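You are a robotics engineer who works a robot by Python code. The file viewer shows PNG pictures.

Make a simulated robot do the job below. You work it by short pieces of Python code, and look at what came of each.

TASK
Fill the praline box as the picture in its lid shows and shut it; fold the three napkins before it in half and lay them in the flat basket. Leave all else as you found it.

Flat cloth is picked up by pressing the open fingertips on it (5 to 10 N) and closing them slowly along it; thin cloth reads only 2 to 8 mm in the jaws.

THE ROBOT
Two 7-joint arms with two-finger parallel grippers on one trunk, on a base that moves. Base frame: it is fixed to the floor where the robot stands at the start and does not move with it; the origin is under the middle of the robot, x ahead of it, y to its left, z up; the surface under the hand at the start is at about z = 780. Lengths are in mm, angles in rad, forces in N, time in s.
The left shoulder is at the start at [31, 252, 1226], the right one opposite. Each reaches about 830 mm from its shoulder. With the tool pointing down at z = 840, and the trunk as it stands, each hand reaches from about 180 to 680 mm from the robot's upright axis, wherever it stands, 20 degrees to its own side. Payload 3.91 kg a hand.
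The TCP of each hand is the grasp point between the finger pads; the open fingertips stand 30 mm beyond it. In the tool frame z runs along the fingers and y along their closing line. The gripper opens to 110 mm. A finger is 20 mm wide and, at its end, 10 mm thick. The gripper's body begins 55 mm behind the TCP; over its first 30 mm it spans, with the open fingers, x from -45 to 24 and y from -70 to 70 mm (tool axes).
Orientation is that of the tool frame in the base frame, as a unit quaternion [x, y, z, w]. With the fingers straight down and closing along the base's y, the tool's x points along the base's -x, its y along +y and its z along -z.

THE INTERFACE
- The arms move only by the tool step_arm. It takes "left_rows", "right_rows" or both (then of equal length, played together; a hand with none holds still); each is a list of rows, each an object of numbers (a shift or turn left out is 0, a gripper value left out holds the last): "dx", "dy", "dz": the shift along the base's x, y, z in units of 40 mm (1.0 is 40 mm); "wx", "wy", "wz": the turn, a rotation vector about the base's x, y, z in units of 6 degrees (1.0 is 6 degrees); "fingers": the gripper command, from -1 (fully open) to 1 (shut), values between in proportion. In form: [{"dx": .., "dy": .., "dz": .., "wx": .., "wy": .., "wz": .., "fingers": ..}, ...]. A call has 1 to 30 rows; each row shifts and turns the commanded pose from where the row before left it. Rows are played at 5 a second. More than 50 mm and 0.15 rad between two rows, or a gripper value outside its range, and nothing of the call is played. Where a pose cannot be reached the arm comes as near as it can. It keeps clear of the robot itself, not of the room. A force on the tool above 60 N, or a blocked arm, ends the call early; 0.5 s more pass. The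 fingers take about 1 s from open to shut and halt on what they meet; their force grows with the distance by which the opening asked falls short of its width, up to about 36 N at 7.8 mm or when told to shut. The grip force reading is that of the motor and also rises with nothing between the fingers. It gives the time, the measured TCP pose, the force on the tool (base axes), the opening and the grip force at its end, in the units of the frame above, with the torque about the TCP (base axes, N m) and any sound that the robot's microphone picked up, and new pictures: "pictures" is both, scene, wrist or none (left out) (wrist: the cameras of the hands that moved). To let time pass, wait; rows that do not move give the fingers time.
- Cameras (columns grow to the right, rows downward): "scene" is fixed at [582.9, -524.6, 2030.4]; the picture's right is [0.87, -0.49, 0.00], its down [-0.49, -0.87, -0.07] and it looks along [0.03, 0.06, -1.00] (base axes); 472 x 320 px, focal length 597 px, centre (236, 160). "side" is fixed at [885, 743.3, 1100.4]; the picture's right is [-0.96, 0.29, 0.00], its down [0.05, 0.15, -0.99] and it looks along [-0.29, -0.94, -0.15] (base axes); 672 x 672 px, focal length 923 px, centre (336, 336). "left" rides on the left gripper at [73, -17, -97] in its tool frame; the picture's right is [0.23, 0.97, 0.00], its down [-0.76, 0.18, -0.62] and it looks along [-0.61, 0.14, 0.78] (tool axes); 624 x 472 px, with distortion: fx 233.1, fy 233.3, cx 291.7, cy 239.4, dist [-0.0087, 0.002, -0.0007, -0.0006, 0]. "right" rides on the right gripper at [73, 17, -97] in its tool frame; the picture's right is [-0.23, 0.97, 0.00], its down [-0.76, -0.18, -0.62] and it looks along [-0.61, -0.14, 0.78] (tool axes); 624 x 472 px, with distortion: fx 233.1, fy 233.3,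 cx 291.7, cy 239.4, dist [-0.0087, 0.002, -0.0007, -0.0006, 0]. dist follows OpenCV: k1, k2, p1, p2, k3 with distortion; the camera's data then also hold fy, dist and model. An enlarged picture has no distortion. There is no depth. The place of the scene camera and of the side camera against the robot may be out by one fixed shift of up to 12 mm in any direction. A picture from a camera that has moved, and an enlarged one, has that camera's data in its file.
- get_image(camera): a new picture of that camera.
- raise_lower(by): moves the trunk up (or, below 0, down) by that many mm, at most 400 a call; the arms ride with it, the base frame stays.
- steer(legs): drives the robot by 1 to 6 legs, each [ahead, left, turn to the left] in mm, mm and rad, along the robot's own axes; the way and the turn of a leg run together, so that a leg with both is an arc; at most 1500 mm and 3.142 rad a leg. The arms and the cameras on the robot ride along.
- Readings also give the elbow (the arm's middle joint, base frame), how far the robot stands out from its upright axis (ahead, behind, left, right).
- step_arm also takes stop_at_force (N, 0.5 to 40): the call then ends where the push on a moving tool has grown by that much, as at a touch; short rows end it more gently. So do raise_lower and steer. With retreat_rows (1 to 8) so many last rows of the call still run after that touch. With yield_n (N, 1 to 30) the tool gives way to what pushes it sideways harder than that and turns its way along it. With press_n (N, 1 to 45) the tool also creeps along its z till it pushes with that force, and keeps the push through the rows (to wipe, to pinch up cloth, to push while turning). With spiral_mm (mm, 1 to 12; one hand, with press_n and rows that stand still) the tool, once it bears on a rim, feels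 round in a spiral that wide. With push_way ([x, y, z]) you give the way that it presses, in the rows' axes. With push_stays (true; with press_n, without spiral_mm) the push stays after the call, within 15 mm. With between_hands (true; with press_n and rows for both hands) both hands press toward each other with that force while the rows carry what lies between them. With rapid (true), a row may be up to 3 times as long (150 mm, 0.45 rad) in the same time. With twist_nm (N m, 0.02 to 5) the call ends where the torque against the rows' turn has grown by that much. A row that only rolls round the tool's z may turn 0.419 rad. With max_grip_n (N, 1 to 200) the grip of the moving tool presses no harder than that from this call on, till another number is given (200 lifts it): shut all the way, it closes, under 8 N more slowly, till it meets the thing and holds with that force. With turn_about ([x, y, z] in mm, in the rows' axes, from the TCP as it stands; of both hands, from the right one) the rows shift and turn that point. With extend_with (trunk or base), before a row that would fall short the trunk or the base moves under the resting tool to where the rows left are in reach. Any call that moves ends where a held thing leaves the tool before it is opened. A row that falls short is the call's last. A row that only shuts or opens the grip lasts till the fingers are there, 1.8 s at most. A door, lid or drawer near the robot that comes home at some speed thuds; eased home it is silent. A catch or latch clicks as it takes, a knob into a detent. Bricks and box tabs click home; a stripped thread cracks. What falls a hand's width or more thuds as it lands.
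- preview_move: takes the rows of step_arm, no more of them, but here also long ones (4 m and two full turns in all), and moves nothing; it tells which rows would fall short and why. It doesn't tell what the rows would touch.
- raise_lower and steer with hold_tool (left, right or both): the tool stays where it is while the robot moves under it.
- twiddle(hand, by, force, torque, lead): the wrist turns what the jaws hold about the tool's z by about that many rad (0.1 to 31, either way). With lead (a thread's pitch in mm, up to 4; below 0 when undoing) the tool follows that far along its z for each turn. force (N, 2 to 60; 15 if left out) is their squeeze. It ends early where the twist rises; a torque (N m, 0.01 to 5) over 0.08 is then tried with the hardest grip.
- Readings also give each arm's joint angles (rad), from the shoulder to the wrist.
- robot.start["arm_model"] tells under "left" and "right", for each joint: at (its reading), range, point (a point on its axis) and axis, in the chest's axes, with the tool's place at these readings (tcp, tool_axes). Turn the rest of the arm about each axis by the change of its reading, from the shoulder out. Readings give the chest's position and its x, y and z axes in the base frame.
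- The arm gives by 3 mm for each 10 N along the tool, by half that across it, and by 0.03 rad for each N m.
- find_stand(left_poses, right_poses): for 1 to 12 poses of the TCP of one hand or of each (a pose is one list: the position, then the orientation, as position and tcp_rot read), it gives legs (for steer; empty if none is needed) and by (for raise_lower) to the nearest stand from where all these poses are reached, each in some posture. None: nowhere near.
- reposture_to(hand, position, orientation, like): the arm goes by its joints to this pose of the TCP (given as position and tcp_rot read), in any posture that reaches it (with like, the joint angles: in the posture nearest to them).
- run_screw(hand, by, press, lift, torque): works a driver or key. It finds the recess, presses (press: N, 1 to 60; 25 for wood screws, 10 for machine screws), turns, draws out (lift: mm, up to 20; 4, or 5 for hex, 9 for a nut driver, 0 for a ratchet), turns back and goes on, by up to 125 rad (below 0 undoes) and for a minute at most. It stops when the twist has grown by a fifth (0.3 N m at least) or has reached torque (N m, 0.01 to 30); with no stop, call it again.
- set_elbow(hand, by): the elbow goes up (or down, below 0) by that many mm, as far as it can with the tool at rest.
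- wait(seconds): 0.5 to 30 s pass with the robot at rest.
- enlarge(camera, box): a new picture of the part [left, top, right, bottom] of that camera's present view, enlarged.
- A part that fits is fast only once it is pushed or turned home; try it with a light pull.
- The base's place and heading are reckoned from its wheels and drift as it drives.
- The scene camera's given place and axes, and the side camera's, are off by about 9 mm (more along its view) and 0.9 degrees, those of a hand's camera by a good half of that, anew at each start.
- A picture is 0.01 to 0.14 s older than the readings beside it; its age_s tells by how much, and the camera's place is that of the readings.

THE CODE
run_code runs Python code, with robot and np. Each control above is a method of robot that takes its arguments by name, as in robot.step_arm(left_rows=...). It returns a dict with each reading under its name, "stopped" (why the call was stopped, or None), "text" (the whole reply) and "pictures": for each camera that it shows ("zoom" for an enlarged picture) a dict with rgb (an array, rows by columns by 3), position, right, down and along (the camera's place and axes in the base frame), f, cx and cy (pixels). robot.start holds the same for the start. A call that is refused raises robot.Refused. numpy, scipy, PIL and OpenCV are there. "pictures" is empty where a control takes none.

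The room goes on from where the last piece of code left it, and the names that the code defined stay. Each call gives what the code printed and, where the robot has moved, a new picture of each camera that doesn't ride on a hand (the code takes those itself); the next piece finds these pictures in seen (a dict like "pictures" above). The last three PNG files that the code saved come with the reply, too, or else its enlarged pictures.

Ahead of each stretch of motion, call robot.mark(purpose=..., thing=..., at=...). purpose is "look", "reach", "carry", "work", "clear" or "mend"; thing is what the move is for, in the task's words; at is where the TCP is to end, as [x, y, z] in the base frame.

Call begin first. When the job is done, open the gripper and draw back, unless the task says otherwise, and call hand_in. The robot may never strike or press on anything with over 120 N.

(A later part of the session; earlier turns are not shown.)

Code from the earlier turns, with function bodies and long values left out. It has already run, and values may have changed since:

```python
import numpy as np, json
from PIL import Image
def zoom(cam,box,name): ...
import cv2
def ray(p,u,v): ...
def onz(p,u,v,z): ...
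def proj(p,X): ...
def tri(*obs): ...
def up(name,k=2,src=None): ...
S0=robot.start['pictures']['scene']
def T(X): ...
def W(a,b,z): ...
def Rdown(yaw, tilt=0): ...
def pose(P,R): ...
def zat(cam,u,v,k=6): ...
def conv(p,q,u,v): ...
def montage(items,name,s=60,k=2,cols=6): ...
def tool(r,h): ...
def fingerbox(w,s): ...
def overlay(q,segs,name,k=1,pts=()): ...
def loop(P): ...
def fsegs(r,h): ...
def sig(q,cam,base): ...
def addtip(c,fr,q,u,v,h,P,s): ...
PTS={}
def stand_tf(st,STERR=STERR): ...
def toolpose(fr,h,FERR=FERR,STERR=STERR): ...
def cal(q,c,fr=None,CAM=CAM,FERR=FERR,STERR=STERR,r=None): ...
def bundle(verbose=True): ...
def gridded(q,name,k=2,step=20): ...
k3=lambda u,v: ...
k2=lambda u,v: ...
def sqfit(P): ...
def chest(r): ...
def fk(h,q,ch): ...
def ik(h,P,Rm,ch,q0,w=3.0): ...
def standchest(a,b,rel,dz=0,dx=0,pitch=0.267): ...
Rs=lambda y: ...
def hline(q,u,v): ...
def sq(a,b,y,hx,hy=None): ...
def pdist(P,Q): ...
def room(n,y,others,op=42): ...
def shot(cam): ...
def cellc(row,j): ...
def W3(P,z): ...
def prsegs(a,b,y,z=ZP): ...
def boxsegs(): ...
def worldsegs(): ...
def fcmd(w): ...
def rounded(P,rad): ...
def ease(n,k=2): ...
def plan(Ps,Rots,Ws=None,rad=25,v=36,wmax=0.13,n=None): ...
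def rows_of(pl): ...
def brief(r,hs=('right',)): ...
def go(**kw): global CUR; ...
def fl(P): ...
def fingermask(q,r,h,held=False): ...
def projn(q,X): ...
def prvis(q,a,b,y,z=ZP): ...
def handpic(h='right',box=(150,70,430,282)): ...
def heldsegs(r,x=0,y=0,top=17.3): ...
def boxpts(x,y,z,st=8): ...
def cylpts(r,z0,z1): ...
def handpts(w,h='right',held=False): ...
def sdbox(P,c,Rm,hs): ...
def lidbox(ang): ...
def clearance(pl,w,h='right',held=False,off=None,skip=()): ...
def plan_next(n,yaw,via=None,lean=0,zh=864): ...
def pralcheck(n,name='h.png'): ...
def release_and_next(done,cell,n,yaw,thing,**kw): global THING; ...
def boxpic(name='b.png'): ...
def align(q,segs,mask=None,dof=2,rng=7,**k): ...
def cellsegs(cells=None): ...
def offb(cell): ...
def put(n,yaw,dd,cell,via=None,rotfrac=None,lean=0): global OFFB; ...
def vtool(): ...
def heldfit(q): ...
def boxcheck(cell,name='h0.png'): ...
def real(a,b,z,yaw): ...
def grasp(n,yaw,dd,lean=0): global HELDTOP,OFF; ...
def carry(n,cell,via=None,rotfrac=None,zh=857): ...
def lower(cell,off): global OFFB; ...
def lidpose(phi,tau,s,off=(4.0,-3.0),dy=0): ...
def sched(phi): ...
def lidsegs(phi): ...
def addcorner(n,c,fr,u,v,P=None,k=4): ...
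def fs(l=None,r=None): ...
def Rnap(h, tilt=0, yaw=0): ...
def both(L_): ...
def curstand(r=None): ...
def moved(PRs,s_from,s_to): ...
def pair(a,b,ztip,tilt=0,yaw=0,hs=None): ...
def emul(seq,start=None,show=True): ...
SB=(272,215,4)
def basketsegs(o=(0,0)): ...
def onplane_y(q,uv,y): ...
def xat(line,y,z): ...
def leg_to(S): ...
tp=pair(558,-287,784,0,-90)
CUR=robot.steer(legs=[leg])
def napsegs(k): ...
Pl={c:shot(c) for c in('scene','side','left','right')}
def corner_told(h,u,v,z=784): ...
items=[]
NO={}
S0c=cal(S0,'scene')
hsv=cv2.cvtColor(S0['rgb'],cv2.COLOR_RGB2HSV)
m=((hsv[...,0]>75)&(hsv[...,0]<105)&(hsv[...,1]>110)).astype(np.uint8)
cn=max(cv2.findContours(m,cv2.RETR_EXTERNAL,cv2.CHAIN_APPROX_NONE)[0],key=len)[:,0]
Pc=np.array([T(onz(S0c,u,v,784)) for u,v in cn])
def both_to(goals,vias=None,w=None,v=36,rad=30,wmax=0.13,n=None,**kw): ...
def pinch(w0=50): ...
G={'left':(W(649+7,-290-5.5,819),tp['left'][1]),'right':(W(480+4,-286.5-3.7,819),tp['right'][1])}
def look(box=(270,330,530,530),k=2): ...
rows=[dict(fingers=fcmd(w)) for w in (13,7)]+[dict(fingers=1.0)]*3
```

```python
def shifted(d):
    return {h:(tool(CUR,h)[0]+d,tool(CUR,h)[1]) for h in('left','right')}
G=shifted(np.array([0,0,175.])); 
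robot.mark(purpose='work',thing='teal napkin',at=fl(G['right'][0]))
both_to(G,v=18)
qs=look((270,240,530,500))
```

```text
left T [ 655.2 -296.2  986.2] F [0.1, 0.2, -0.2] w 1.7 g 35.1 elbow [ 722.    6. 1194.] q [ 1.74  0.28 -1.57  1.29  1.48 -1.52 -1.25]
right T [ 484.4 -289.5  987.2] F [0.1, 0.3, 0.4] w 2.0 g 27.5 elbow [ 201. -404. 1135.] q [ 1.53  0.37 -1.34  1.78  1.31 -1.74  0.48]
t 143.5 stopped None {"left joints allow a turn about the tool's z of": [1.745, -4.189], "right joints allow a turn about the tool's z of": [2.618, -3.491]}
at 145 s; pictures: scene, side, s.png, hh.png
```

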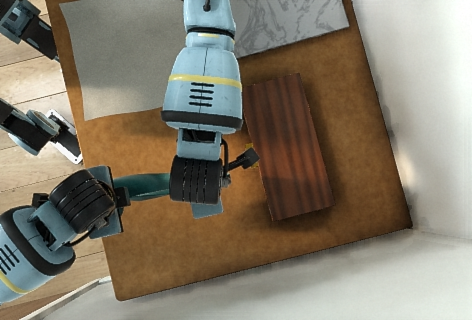

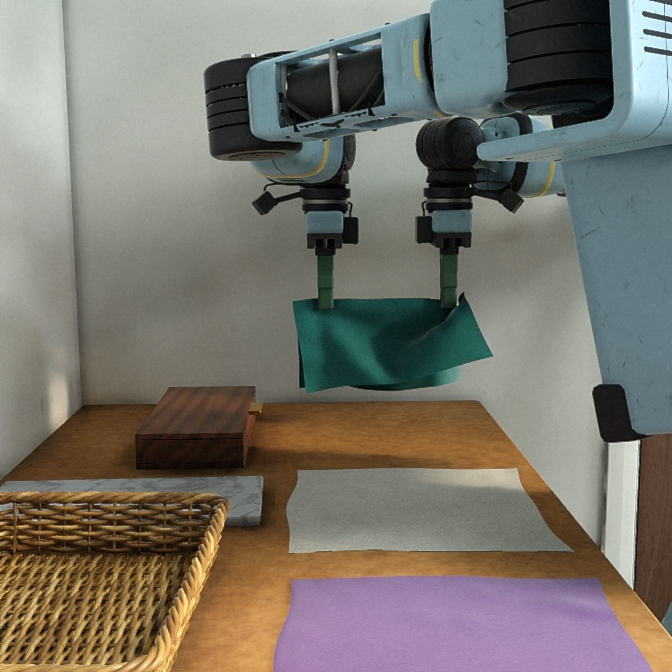

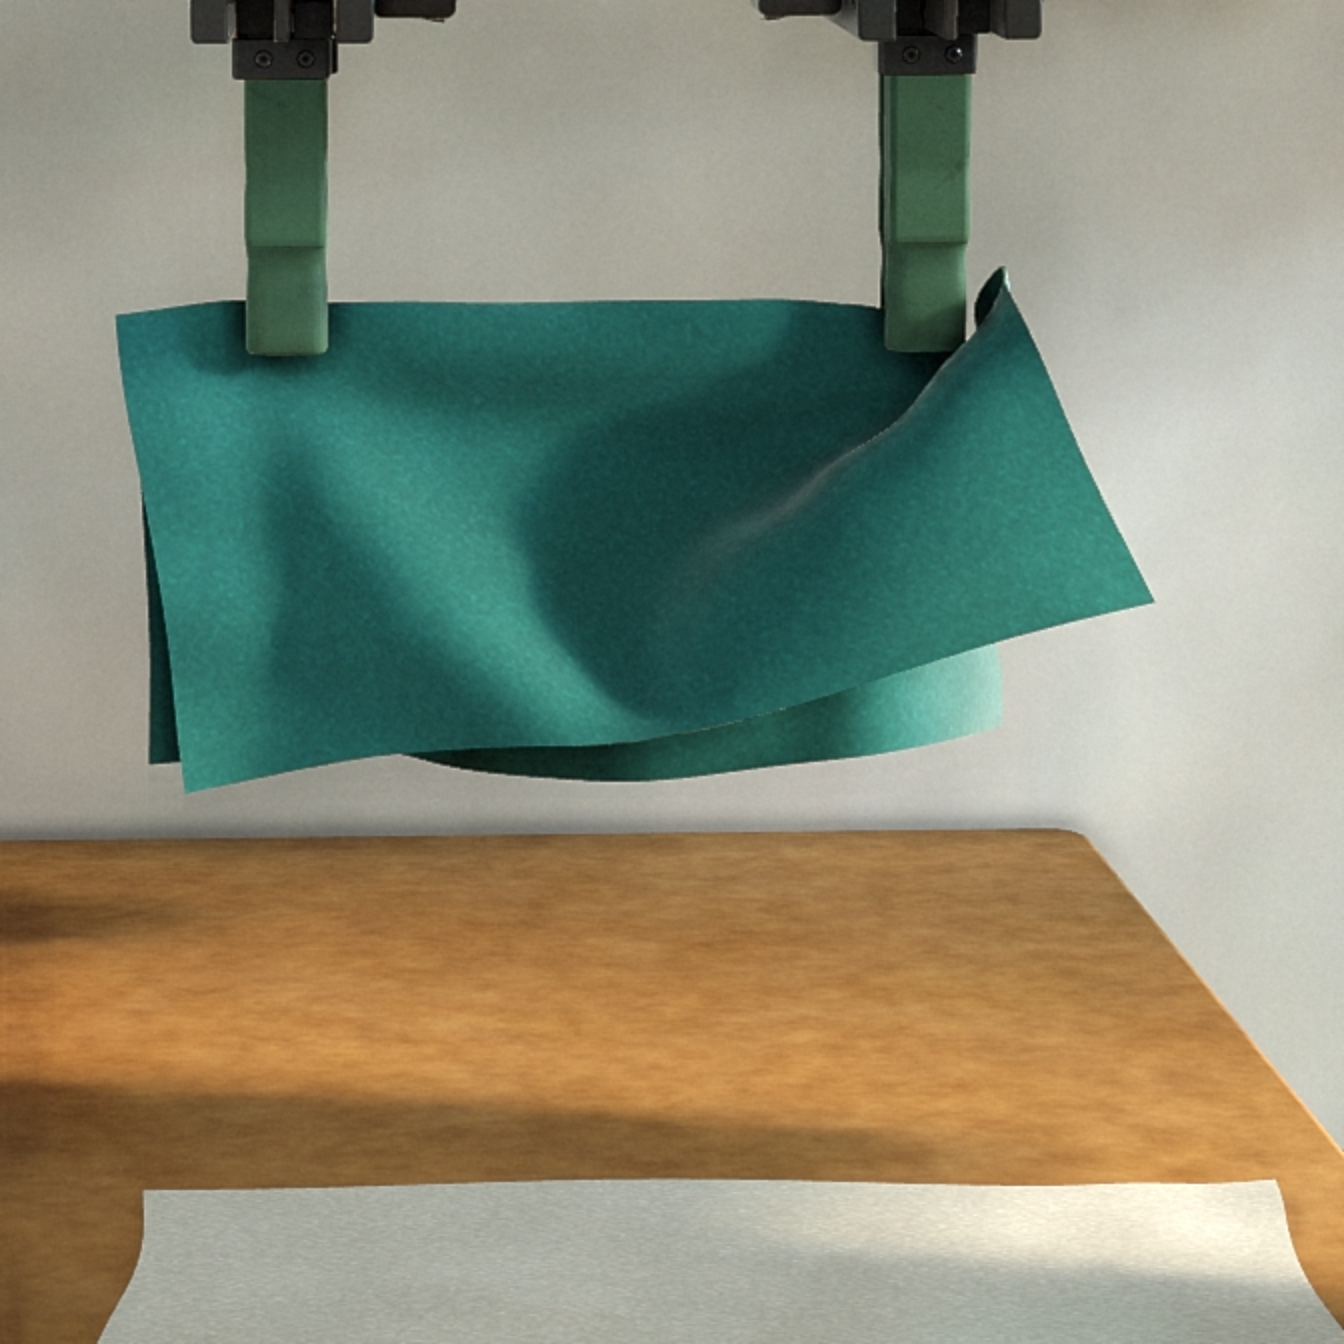

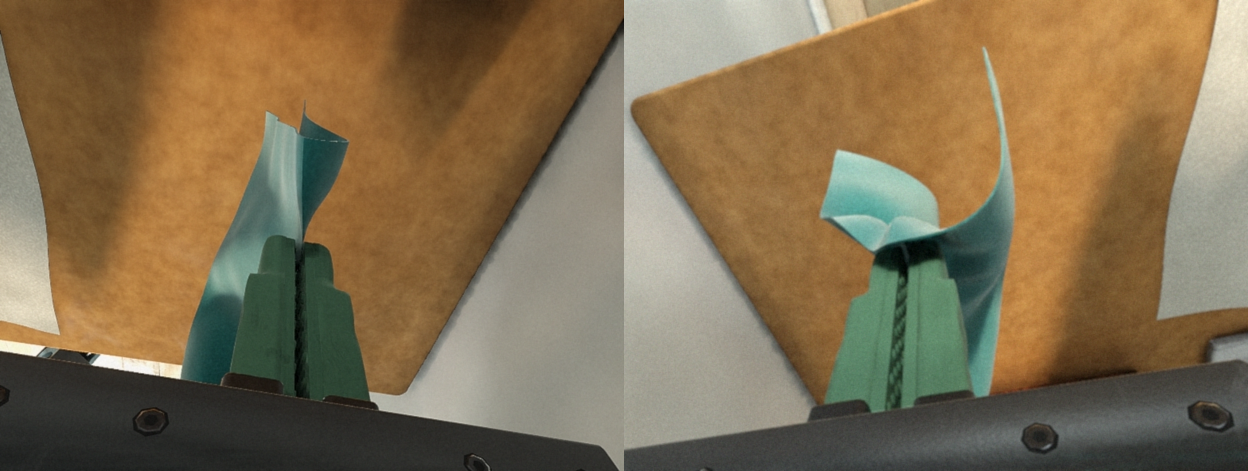

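```python
def pairstate():
    tl,tr=[tool(CUR,h)[0]+tool(CUR,h)[1].apply([0,0,30]) for h in('left','right')]
    d=T(tl-tr); zt=T(tool(CUR,'left')[1].apply([0,0,1])+tool(CUR,'right')[1].apply([0,0,1]))/2
    yaw=np.degrees(np.arctan2(-d[0],d[1])); c=T((tl+tr)/2)
    tilt=np.degrees(np.arctan2(zt[0]*np.cos(np.radians(yaw))+zt[1]*np.sin(np.radians(yaw)),-zt[2]))
    return np.array([c[0],c[1],c[2],tilt,yaw,np.linalg.norm(d[:2])/2])
def pair_rows(states,v=30,wmax=0.11,rad=30,w=None,n=None):
    """states: (a,b,ztip,tilt,yaw,halfspan) after the present one"""
    S=np.array([pairstate()]+[list(s) for s in states],float)
    pts,s,ks=rounded([W(*x[:3]) for x in S],rad); ss=np.linspace(0,s[-1],200)
    def at(t): 
        c=T([np.interp(t,s,pts[:,i]) for i in range(3)]); o=[np.interp(t,ks,S[:,i]) for i in(3,4,5)]; return pair(c[0],c[1],c[2],o[0],o[1],o[2])
    pp=[at(t) for t in ss]
    cost=np.concatenate([[0],np.cumsum([max(max(np.linalg.norm(b[h][0]-a[h][0])/v,(b[h][1]*a[h][1].inv()).magnitude()/wmax) for h in a)+1e-9 for a,b in zip(pp[:-1],pp[1:])])])
    if n is None:
        n=2
        while np.diff(ease(n)).max()*cost[-1]>1: n+=1
    st=np.interp(ease(n)*cost[-1],cost,ss); out={}
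    for h in('left','right'):
        pl=[tool(CUR,h)+(None,)]+[at(t)[h]+(None if w is None else float(np.interp(t,ks,w)),) for t in st[1:]]
        out[h+'_rows']=rows_of(pl)
    return out
def pair_go(states,kw={},**k):
    rows=pair_rows(states,**k); pv=robot.preview_move(**rows)['text']; assert 'every row' in pv,pv
    print('rows',len(rows['left_rows'])); go(**rows,**kw); print('pair',pairstate().round(1))
ps=pairstate(); print(ps); HSP=ps[5]-1.0
robot.mark(purpose='carry',thing='teal napkin',at=fl(pair(819,311,802,28)['right'][0]))
pair_go([(622,-268,990,0,-56,HSP)],v=24)
assert CUR['left_gripper_width']>1 and CUR['right_gripper_width']>1
CUR=robot.steer(legs=[leg_to(SB)]); brief(CUR,('left','right')); print(curstand(),pairstate())
Pl={c:shot(c) for c in('scene','side','left','right')}
for h in('left','right'): overlay(cal(Pl[h],h,r=CUR),basketsegs()+napsegs('p')+napsegs('w') if 'pFL' in PTS else basketsegs()+napsegs('w'),h+'.png',2)
overlay(cal(Pl['side'],'side'),fsegs(CUR,'right')+fsegs(CUR,'left')+basketsegs()[:3],'s.png',2)
```

```text
[ 569.88 -293.    956.7     0.2   -92.27   85.51]
rows 9
left T [ 692.3 -220.7 1020.1] F [0.2, 0.2, -0.3] w 1.7 g 35.2 elbow [ 769.   78. 1209.] q [ 1.78  0.55 -1.53  1.58  1.52 -1.58 -0.63]
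right T [ 552.3 -315.2 1020.7] F [0.0, 0.7, 0.6] w 2.0 g 27.6 elbow [ 255. -385. 1169.] q [ 1.65  0.21 -1.35  1.45  1.36 -1.73 -0.27]
t 146.8 stopped None {"left joints allow a turn about the tool's z of": [2.269, -3.665], "right joints allow a turn about the tool's z of": [3.316, -2.618]}
pair [ 622.2 -268.   990.4   -0.1  -56.    84.4]
left T [ 765.7  408.2 1020.2] F [0.0, 0.0, -0.4] w 1.7 g 35.3 elbow [ 563.  640. 1209.] q [ 1.78  0.54 -1.53  1.58  1.52 -1.58 -0.63]
right T [ 763.6  239.4 1020.3] F [-0.2, 0.3, 0.3] w 2.0 g 27.9 elbow [ 652.  -45. 1169.] q [ 1.65  0.21 -1.35  1.45  1.36 -1.73 -0.26]
t 150.0 stopped None {}
(np.float64(268.89785779795614), np.float64(213.7905331666259), np.float64(5.328507494716654)) [764.55 323.87 990.25  -0.18  -0.65  84.48]
at 151 s; pictures: scene, side, left.png, right.png, s.png
```

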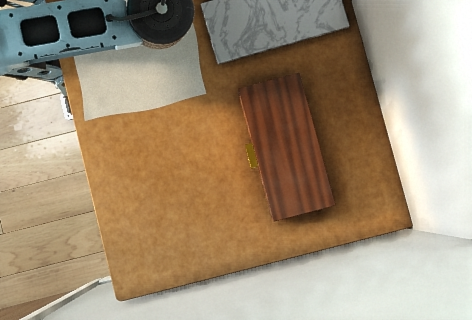

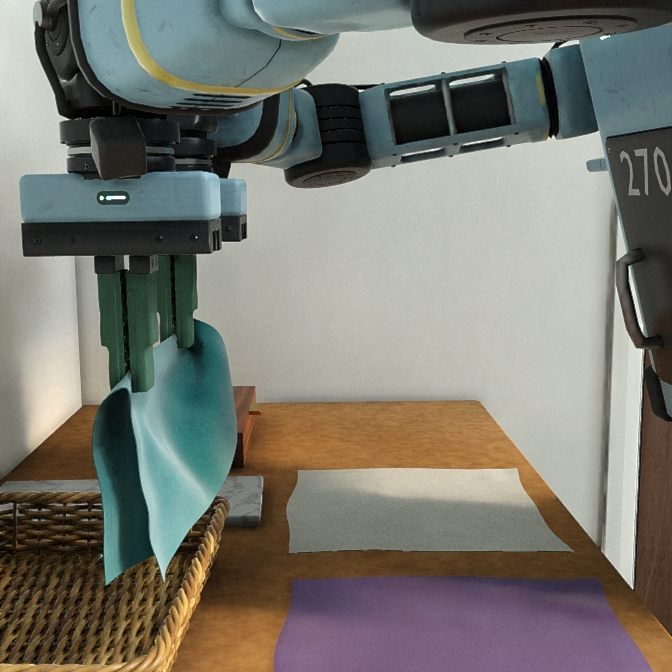

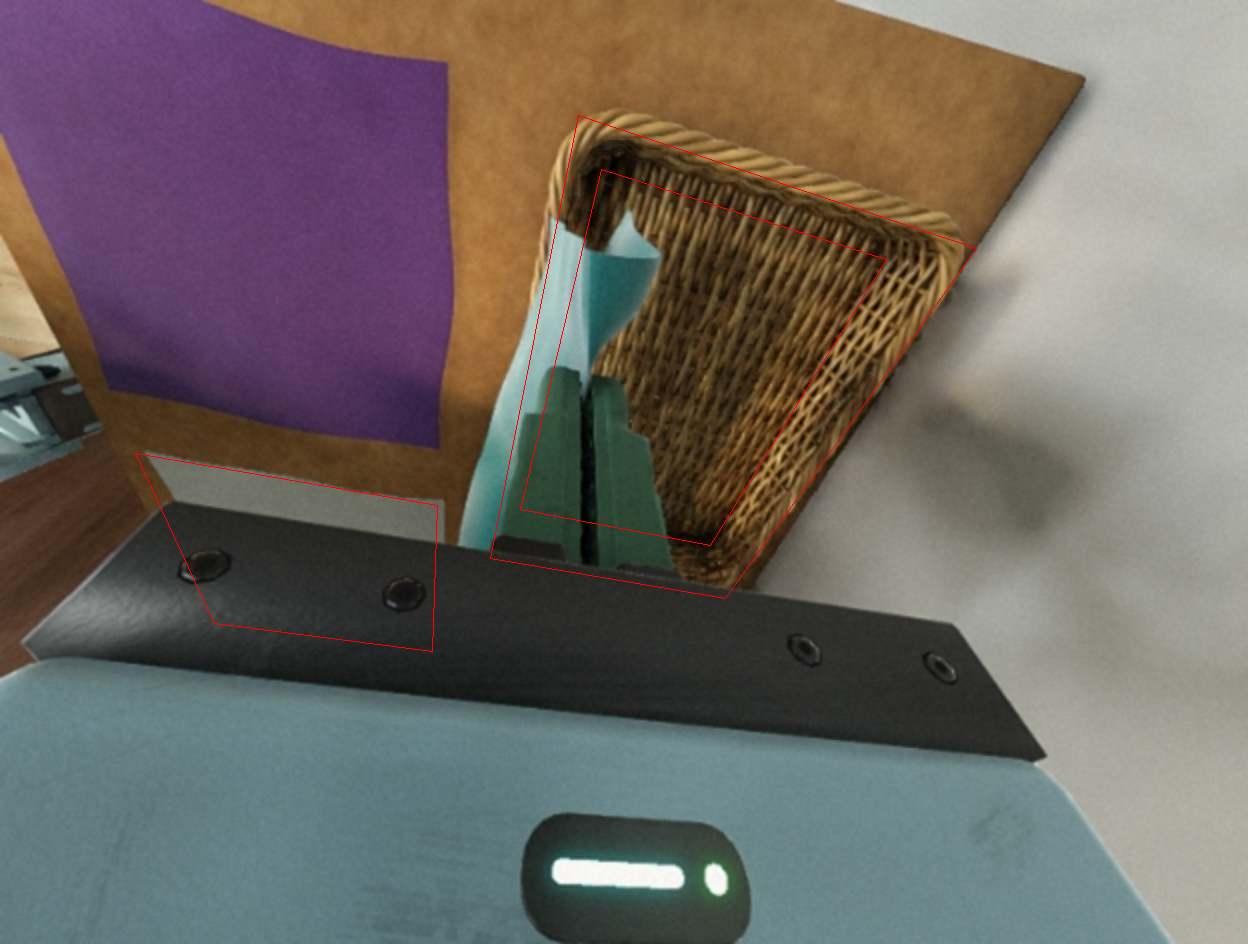

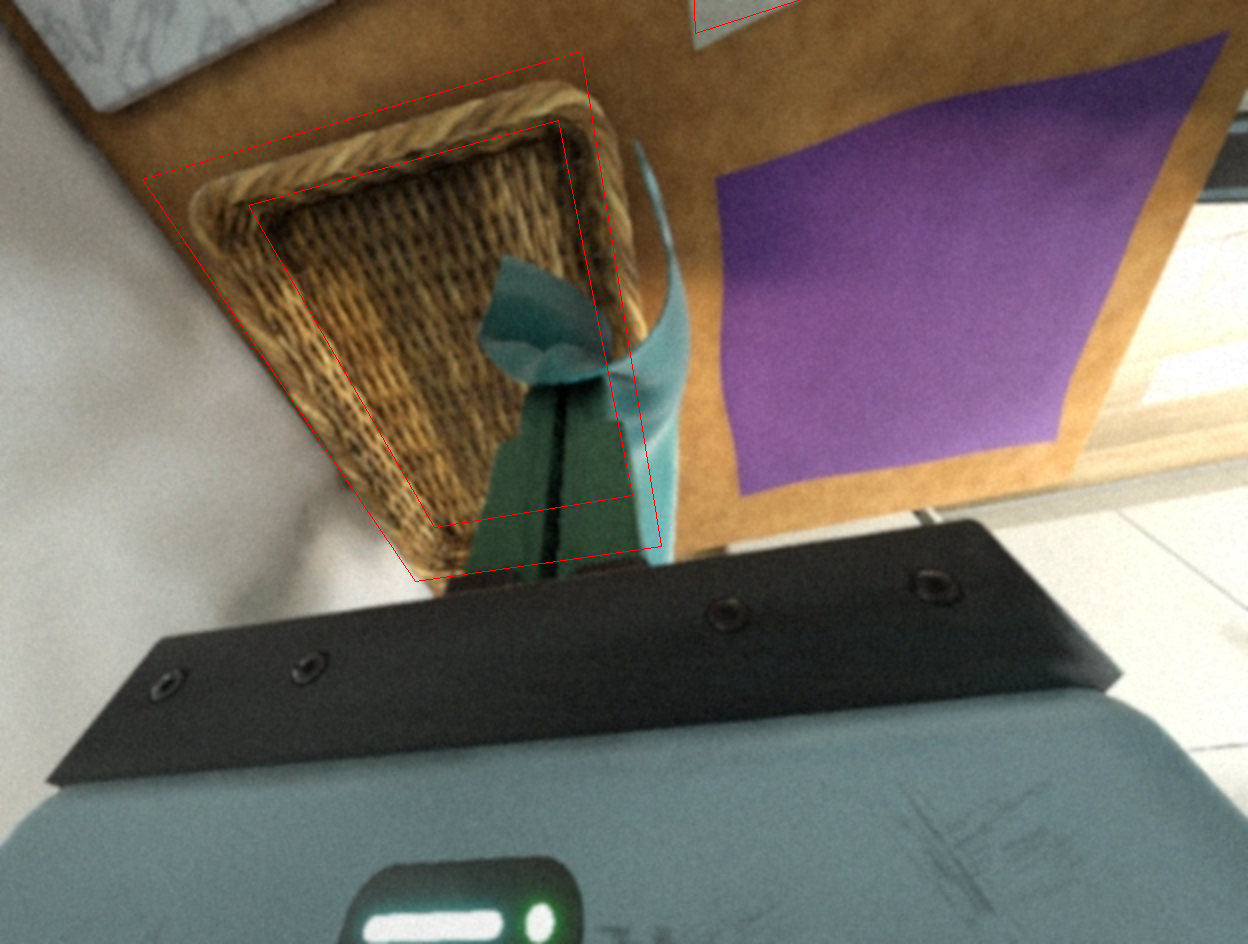

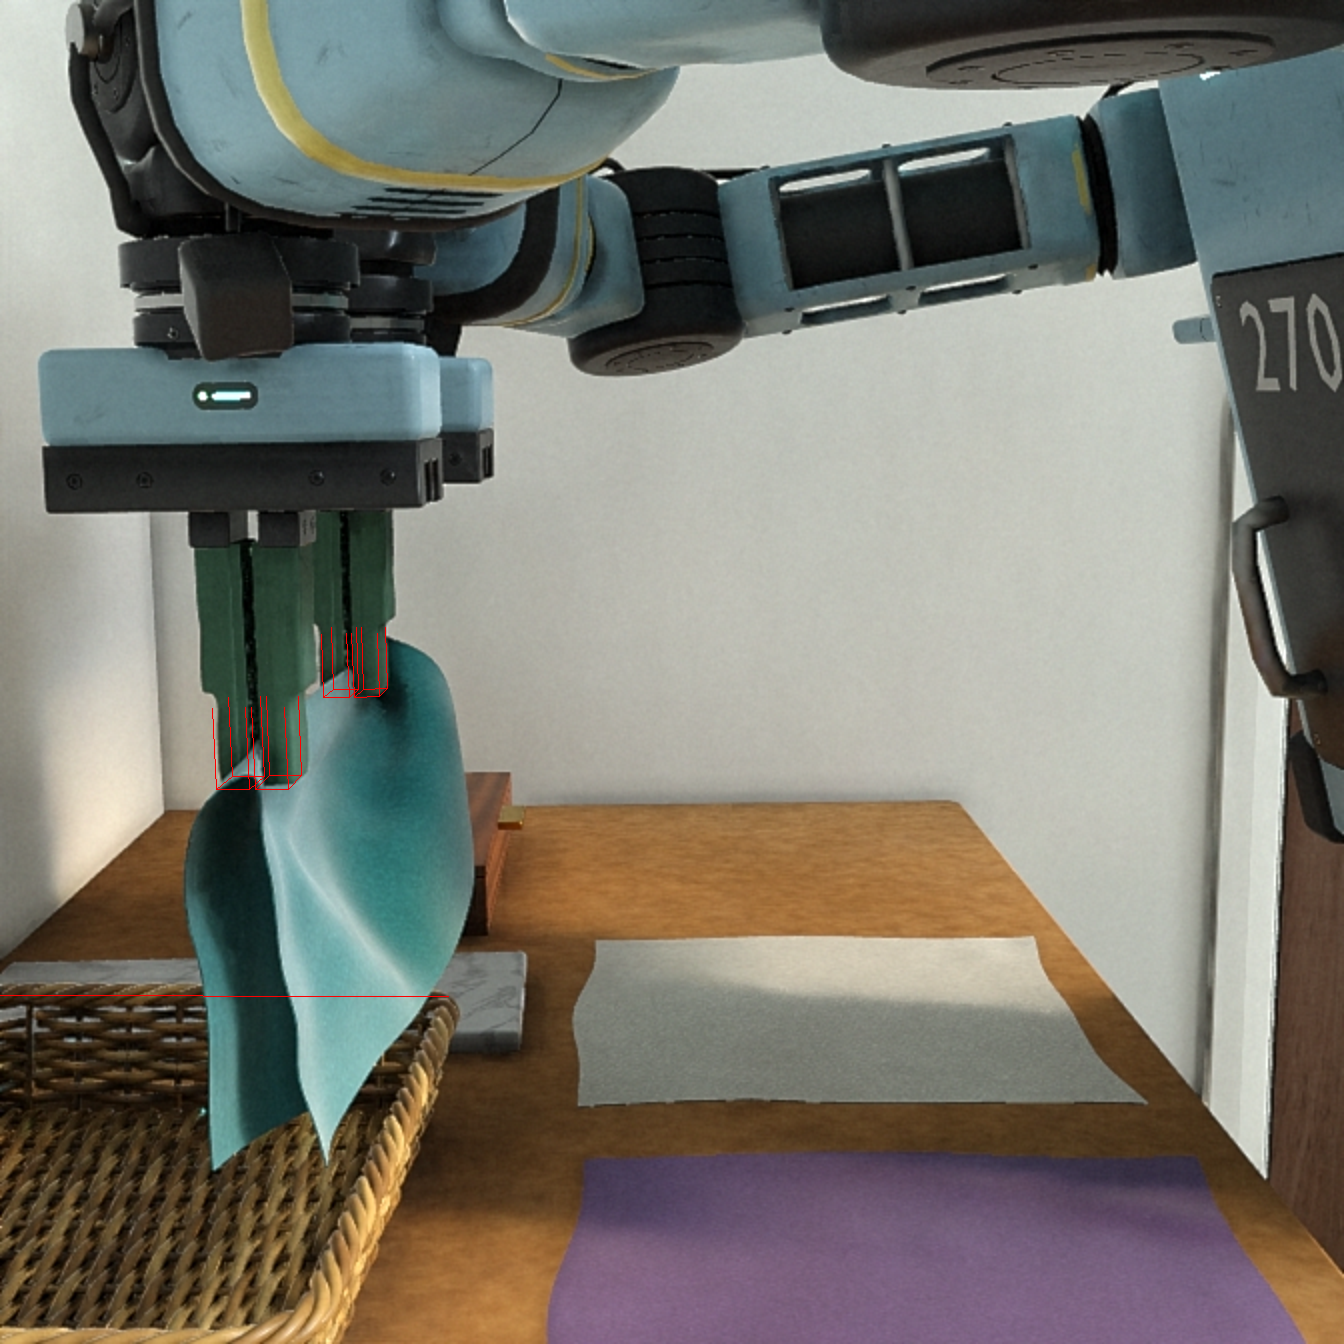

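```python
items=[]; 
PTS['pFL']=W(677,474,784)
for h,obs in {'left':[('pFR',(439,448)),('pNR',(108,387)),('wFL',(443,501)),('pFL',(448,62))],'right':[('pFR',(717,177)),('pNR',(1229,32)),('wFL',(695,50)),('pNL',(1056,441)),('pFL',(742,495))]}.items():
    for n,uv in obs: print(h,n,(corner_told(h,*k2(*uv))-T(PTS[n])).round(1))
BB=319.0
pair_go([(865,BB,975,22,-1.8,HSP),(918,BB,918,30,-1.8,HSP)],v=22,rad=50)
qs=look((0,330,342,672))
```

```text
left pFR [5.3 7.7 0.1]
left pNR [7.3 5.1 0.1]
left wFL [6.2 8.8 0.2]
left pFL [0.9 7.1 0. ]
right pFR [-0.4  7.4  0.1]
right pNR [-0.3  3.6  0.1]
right wFL [0.7 7.1 0.2]
right pNL [-7.3  7.7  0.1]
right pFL [-5.8 10.6  0. ]
rows 10
left T [905.2 404.8 943.5] F [0.6, -1.1, 0.1] w 1.7 g 35.0 elbow [ 576.  603. 1160.] q [ 1.63  0.41 -1.59  1.28  1.02 -1.05 -0.68]
right T [900.5 236.  944.1] F [-0.5, 0.9, 0.6] w 2.0 g 27.9 elbow [ 646.  -24. 1141.] q [ 1.58  0.15 -1.51  1.18  0.83 -1.29 -0.32]
t 153.2 stopped None {"left joints allow a turn about the tool's z of": [2.443, -4.538], "right joints allow a turn about the tool's z of": [4.014, -2.793]}
pair [917.9 319.9 917.8  30.1  -1.6  84.3]
at 154 s; pictures: scene, side, s.png, hh.png
```

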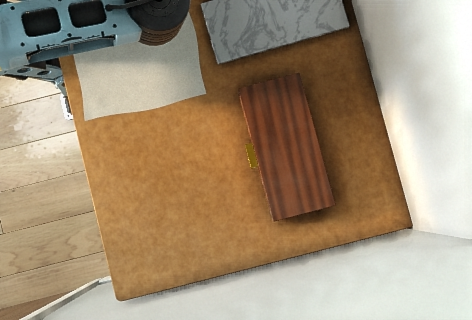

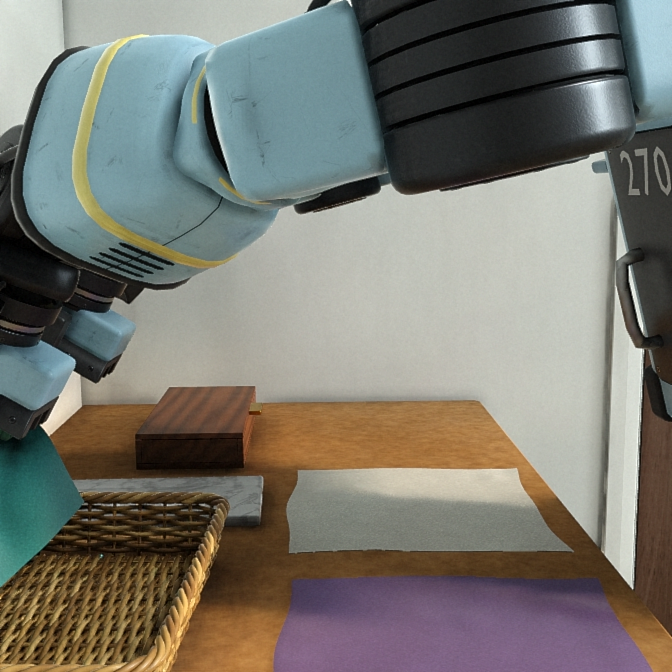

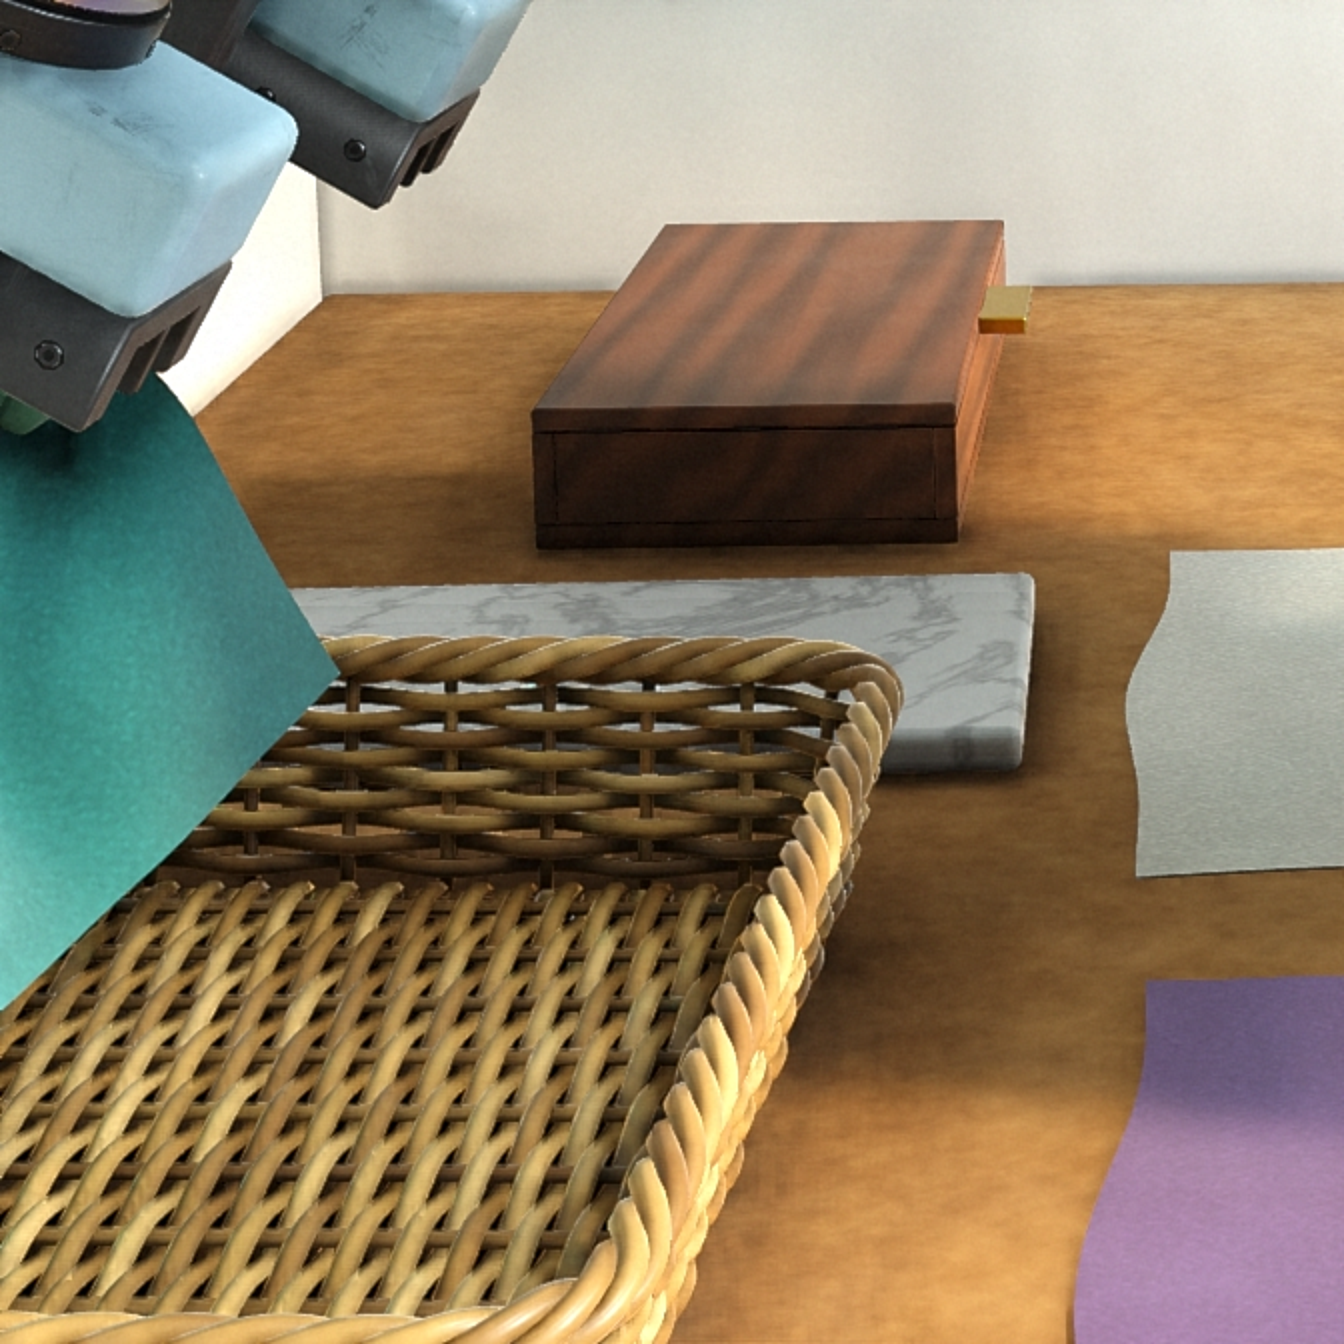

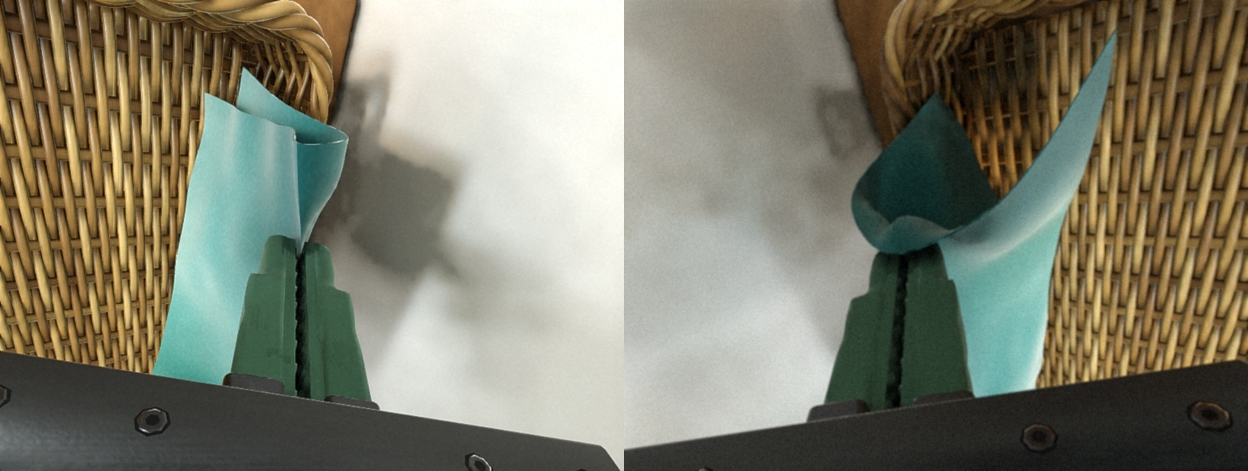

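```python
pair_go([(901,BB,899,31,-1.8,HSP),(862,BB,874,31,-1.8,HSP),(830,BB,836,29,-1.8,HSP),(814,BB,806,27,-1.8,HSP)],v=12,rad=25)
qs=look((0,390,282,672))
```

```text
rows 16
left T [803.1 403.9 832.9] F [0.6, -1.0, -0.1] w 1.7 g 34.5 elbow [ 540.  636. 1107.] q [ 1.45  0.53 -1.7   1.56  0.76 -1.03 -0.39]
right T [797.6 234.9 832.2] F [-0.2, 0.6, 0.5] w 2.0 g 27.8 elbow [ 622.  -48. 1079.] q [ 1.38  0.22 -1.63  1.42  0.66 -1.3  -0.06]
t 157.7 stopped None {"left joints allow a turn about the tool's z of": [3.142, -4.538], "right joints allow a turn about the tool's z of": [3.84, -3.316]}
pair [814.  319.1 805.9  27.2  -1.9  84.6]
at 158 s; pictures: scene, side, s.png, hh.png
```

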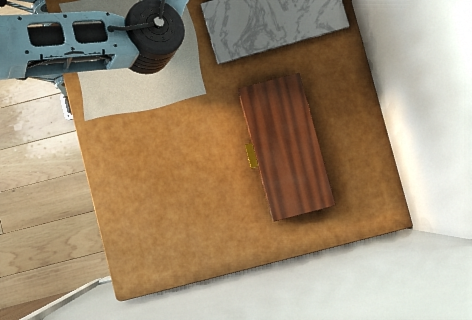

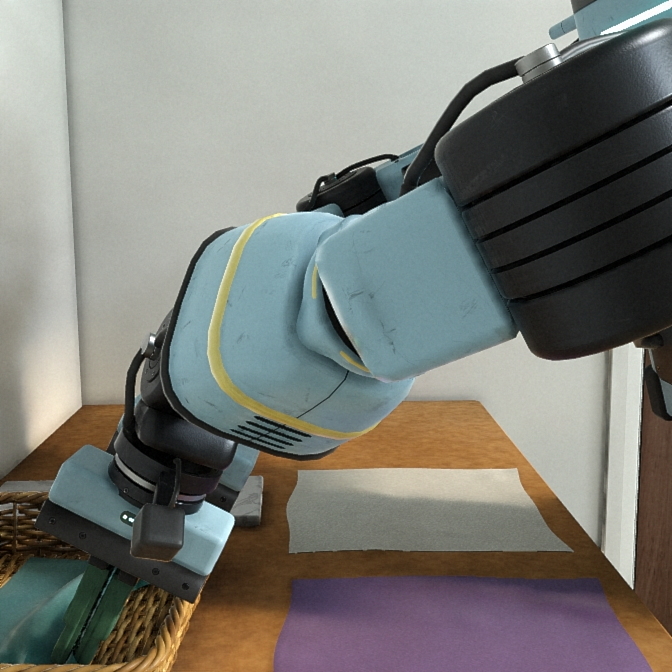

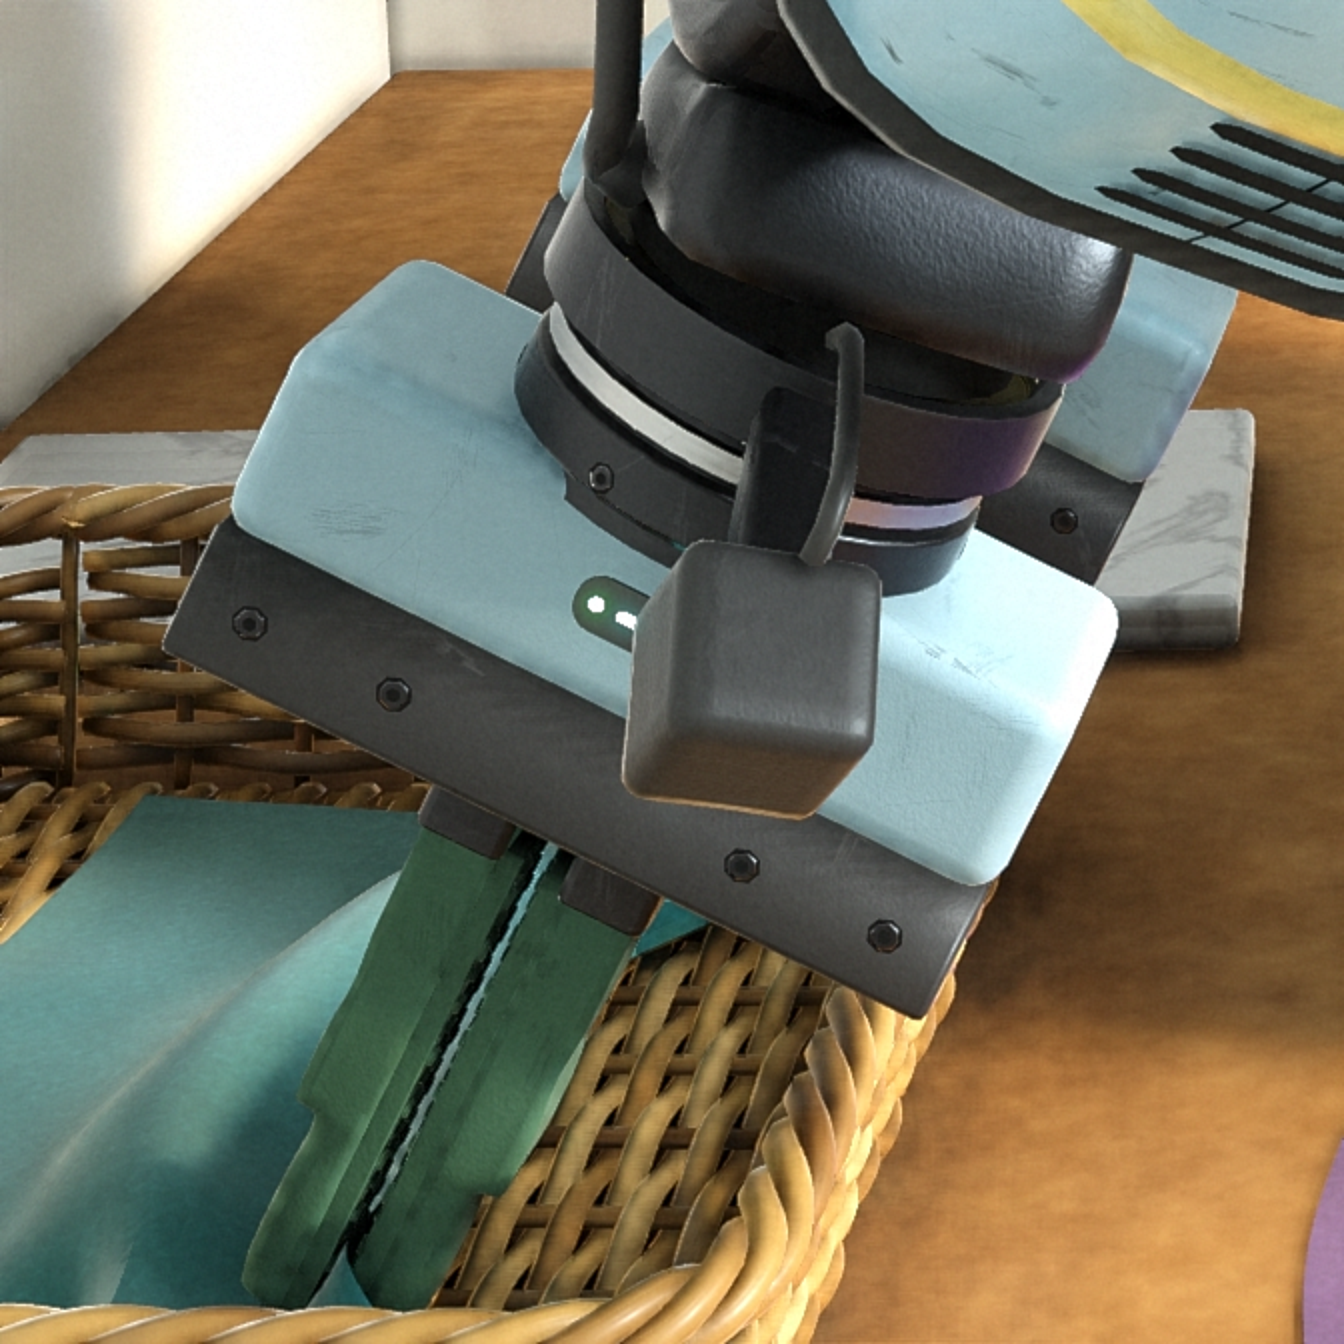

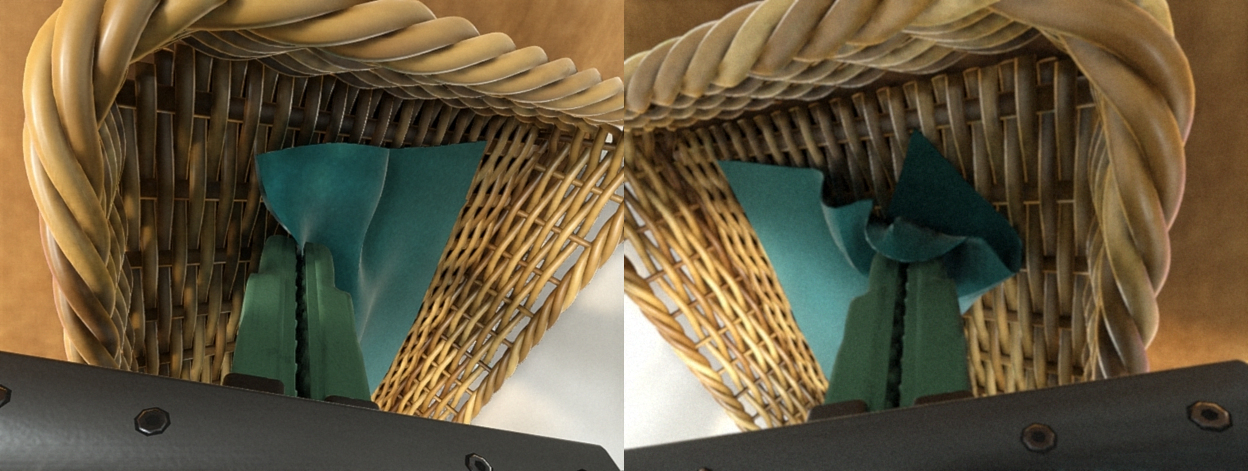

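```python
qR=cal(robot.enlarge(camera='right',box=[130,80,400,284])['pictures']['zoom'],'right',r=CUR); overlay(qR,[],'r.png',2)
qL=cal(robot.enlarge(camera='left',box=[190,80,460,284])['pictures']['zoom'],'left',r=CUR); overlay(qL,[],'l.png',2)
cR=cal(robot.enlarge(camera='right',box=[110,40,490,327])['pictures']['zoom'],'right',r=CUR); cL=cal(robot.enlarge(camera='left',box=[110,40,490,327])['pictures']['zoom'],'left',r=CUR)
print('low corner R',T(onz(cR,293,130,791)),'top corner R',T(onz(cR,95,161,792)),'top corner L',T(onz(cL,486,141,792)))
```

```text
low corner R [804.09 192.64 791.  ] top corner R [907.12 190.6  792.  ] top corner L [911.3  449.51 792.  ]
at 158 s; pictures: r.png, l.png
```

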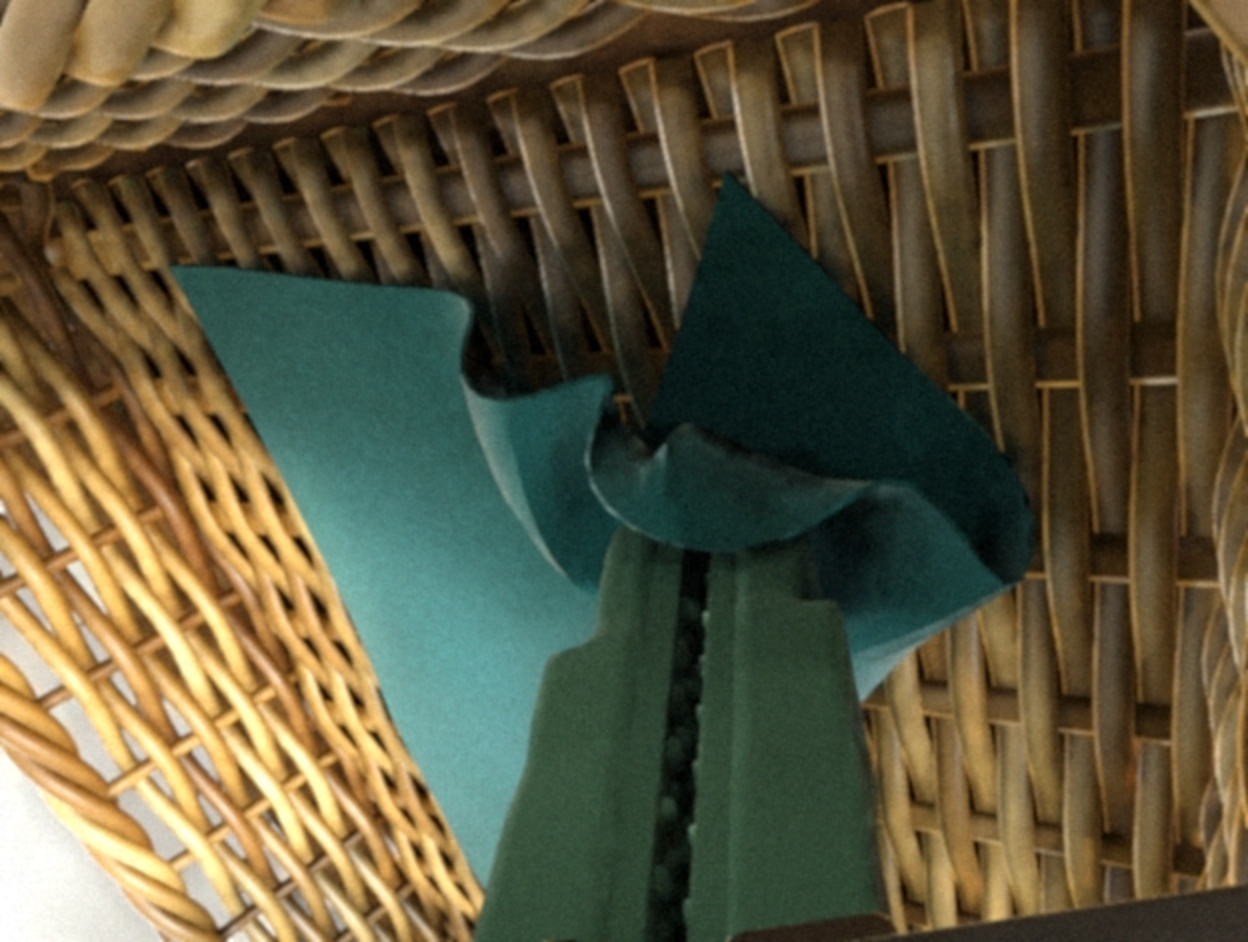

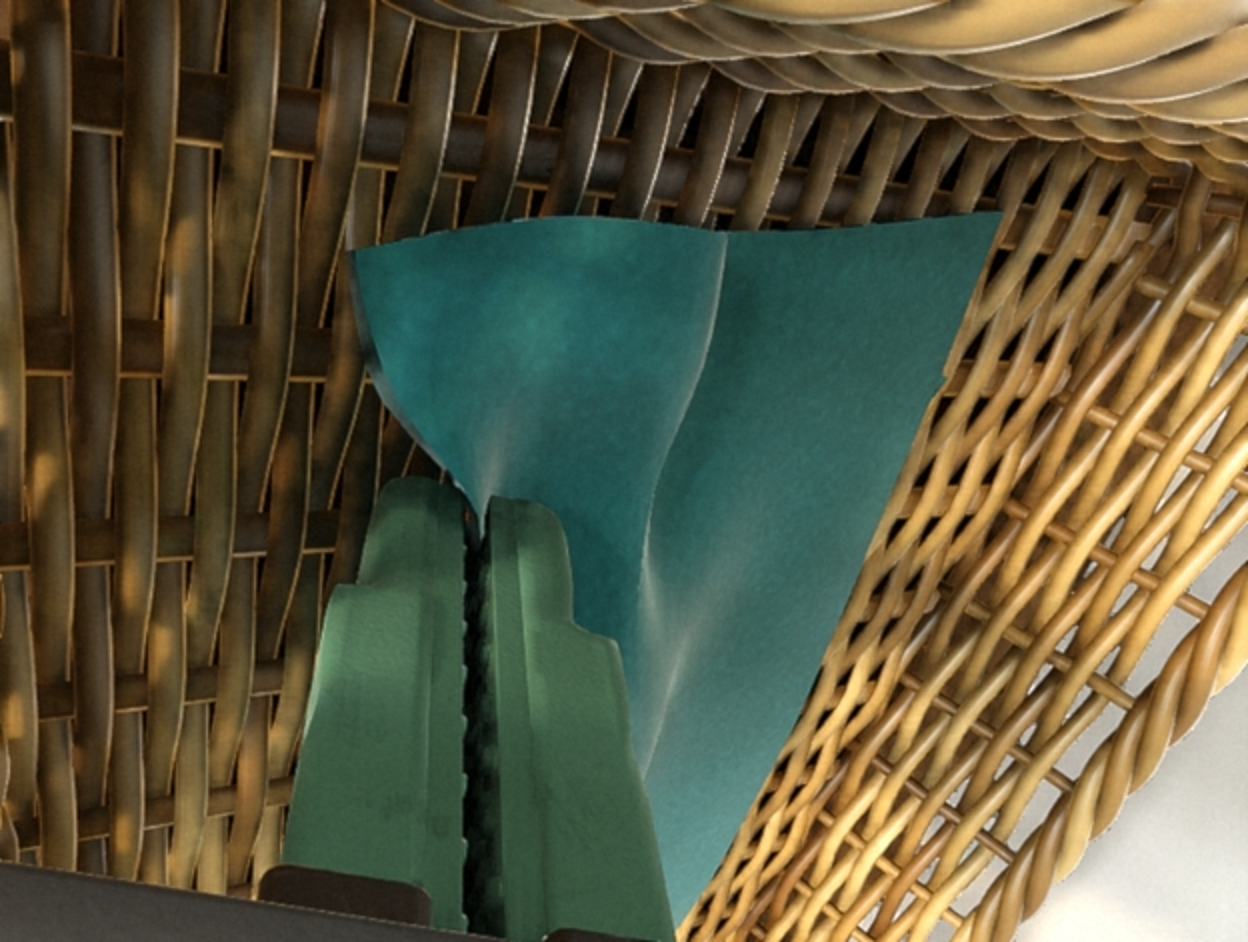

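```python
robot.mark(purpose='mend',thing='teal napkin',at=fl(pair(814,BB,806,27)['right'][0]))
pair_go([(838,BB,868,31,-1.8,HSP),(885,BB,918,34,0,HSP),(938,BB,916,36,3,HSP),(942,BB,885,36,3,HSP)],v=15,rad=22)
def hands2():
    qR=cal(robot.enlarge(camera='right',box=[110,10,490,297])['pictures']['zoom'],'right',r=CUR); overlay(qR,basketsegs((1,7)),'r.png',2)
    qL=cal(robot.enlarge(camera='left',box=[110,10,490,297])['pictures']['zoom'],'left',r=CUR); overlay(qL,basketsegs((4,7)),'l.png',2)
    return qL,qR
qs=cal(robot.enlarge(camera='side',box=[0,420,252,672])['pictures']['zoom'],'side'); overlay(qs,[],'s.png',1)
qL,qR=hands2()
```

```text
rows 17
left T [921.2 402.1 909.3] F [0.3, -1.2, 0.2] w 1.7 g 35.1 elbow [ 577.  585. 1138.] q [ 1.56  0.36 -1.62  1.2   0.83 -0.96 -0.51]
right T [928.4 233.6 909.4] F [-0.4, 0.9, 0.5] w 2.0 g 27.8 elbow [ 641.  -17. 1127.] q [ 1.54  0.13 -1.58  1.06  0.74 -1.09 -0.38]
t 161.5 stopped None {"left joints allow a turn about the tool's z of": [2.793, -4.538], "right joints allow a turn about the tool's z of": [4.014, -2.793]}
pair [942.4 318.6 885.1  35.9   2.5  84.4]
at 162 s; pictures: scene, side, s.png, r.png, l.png
```

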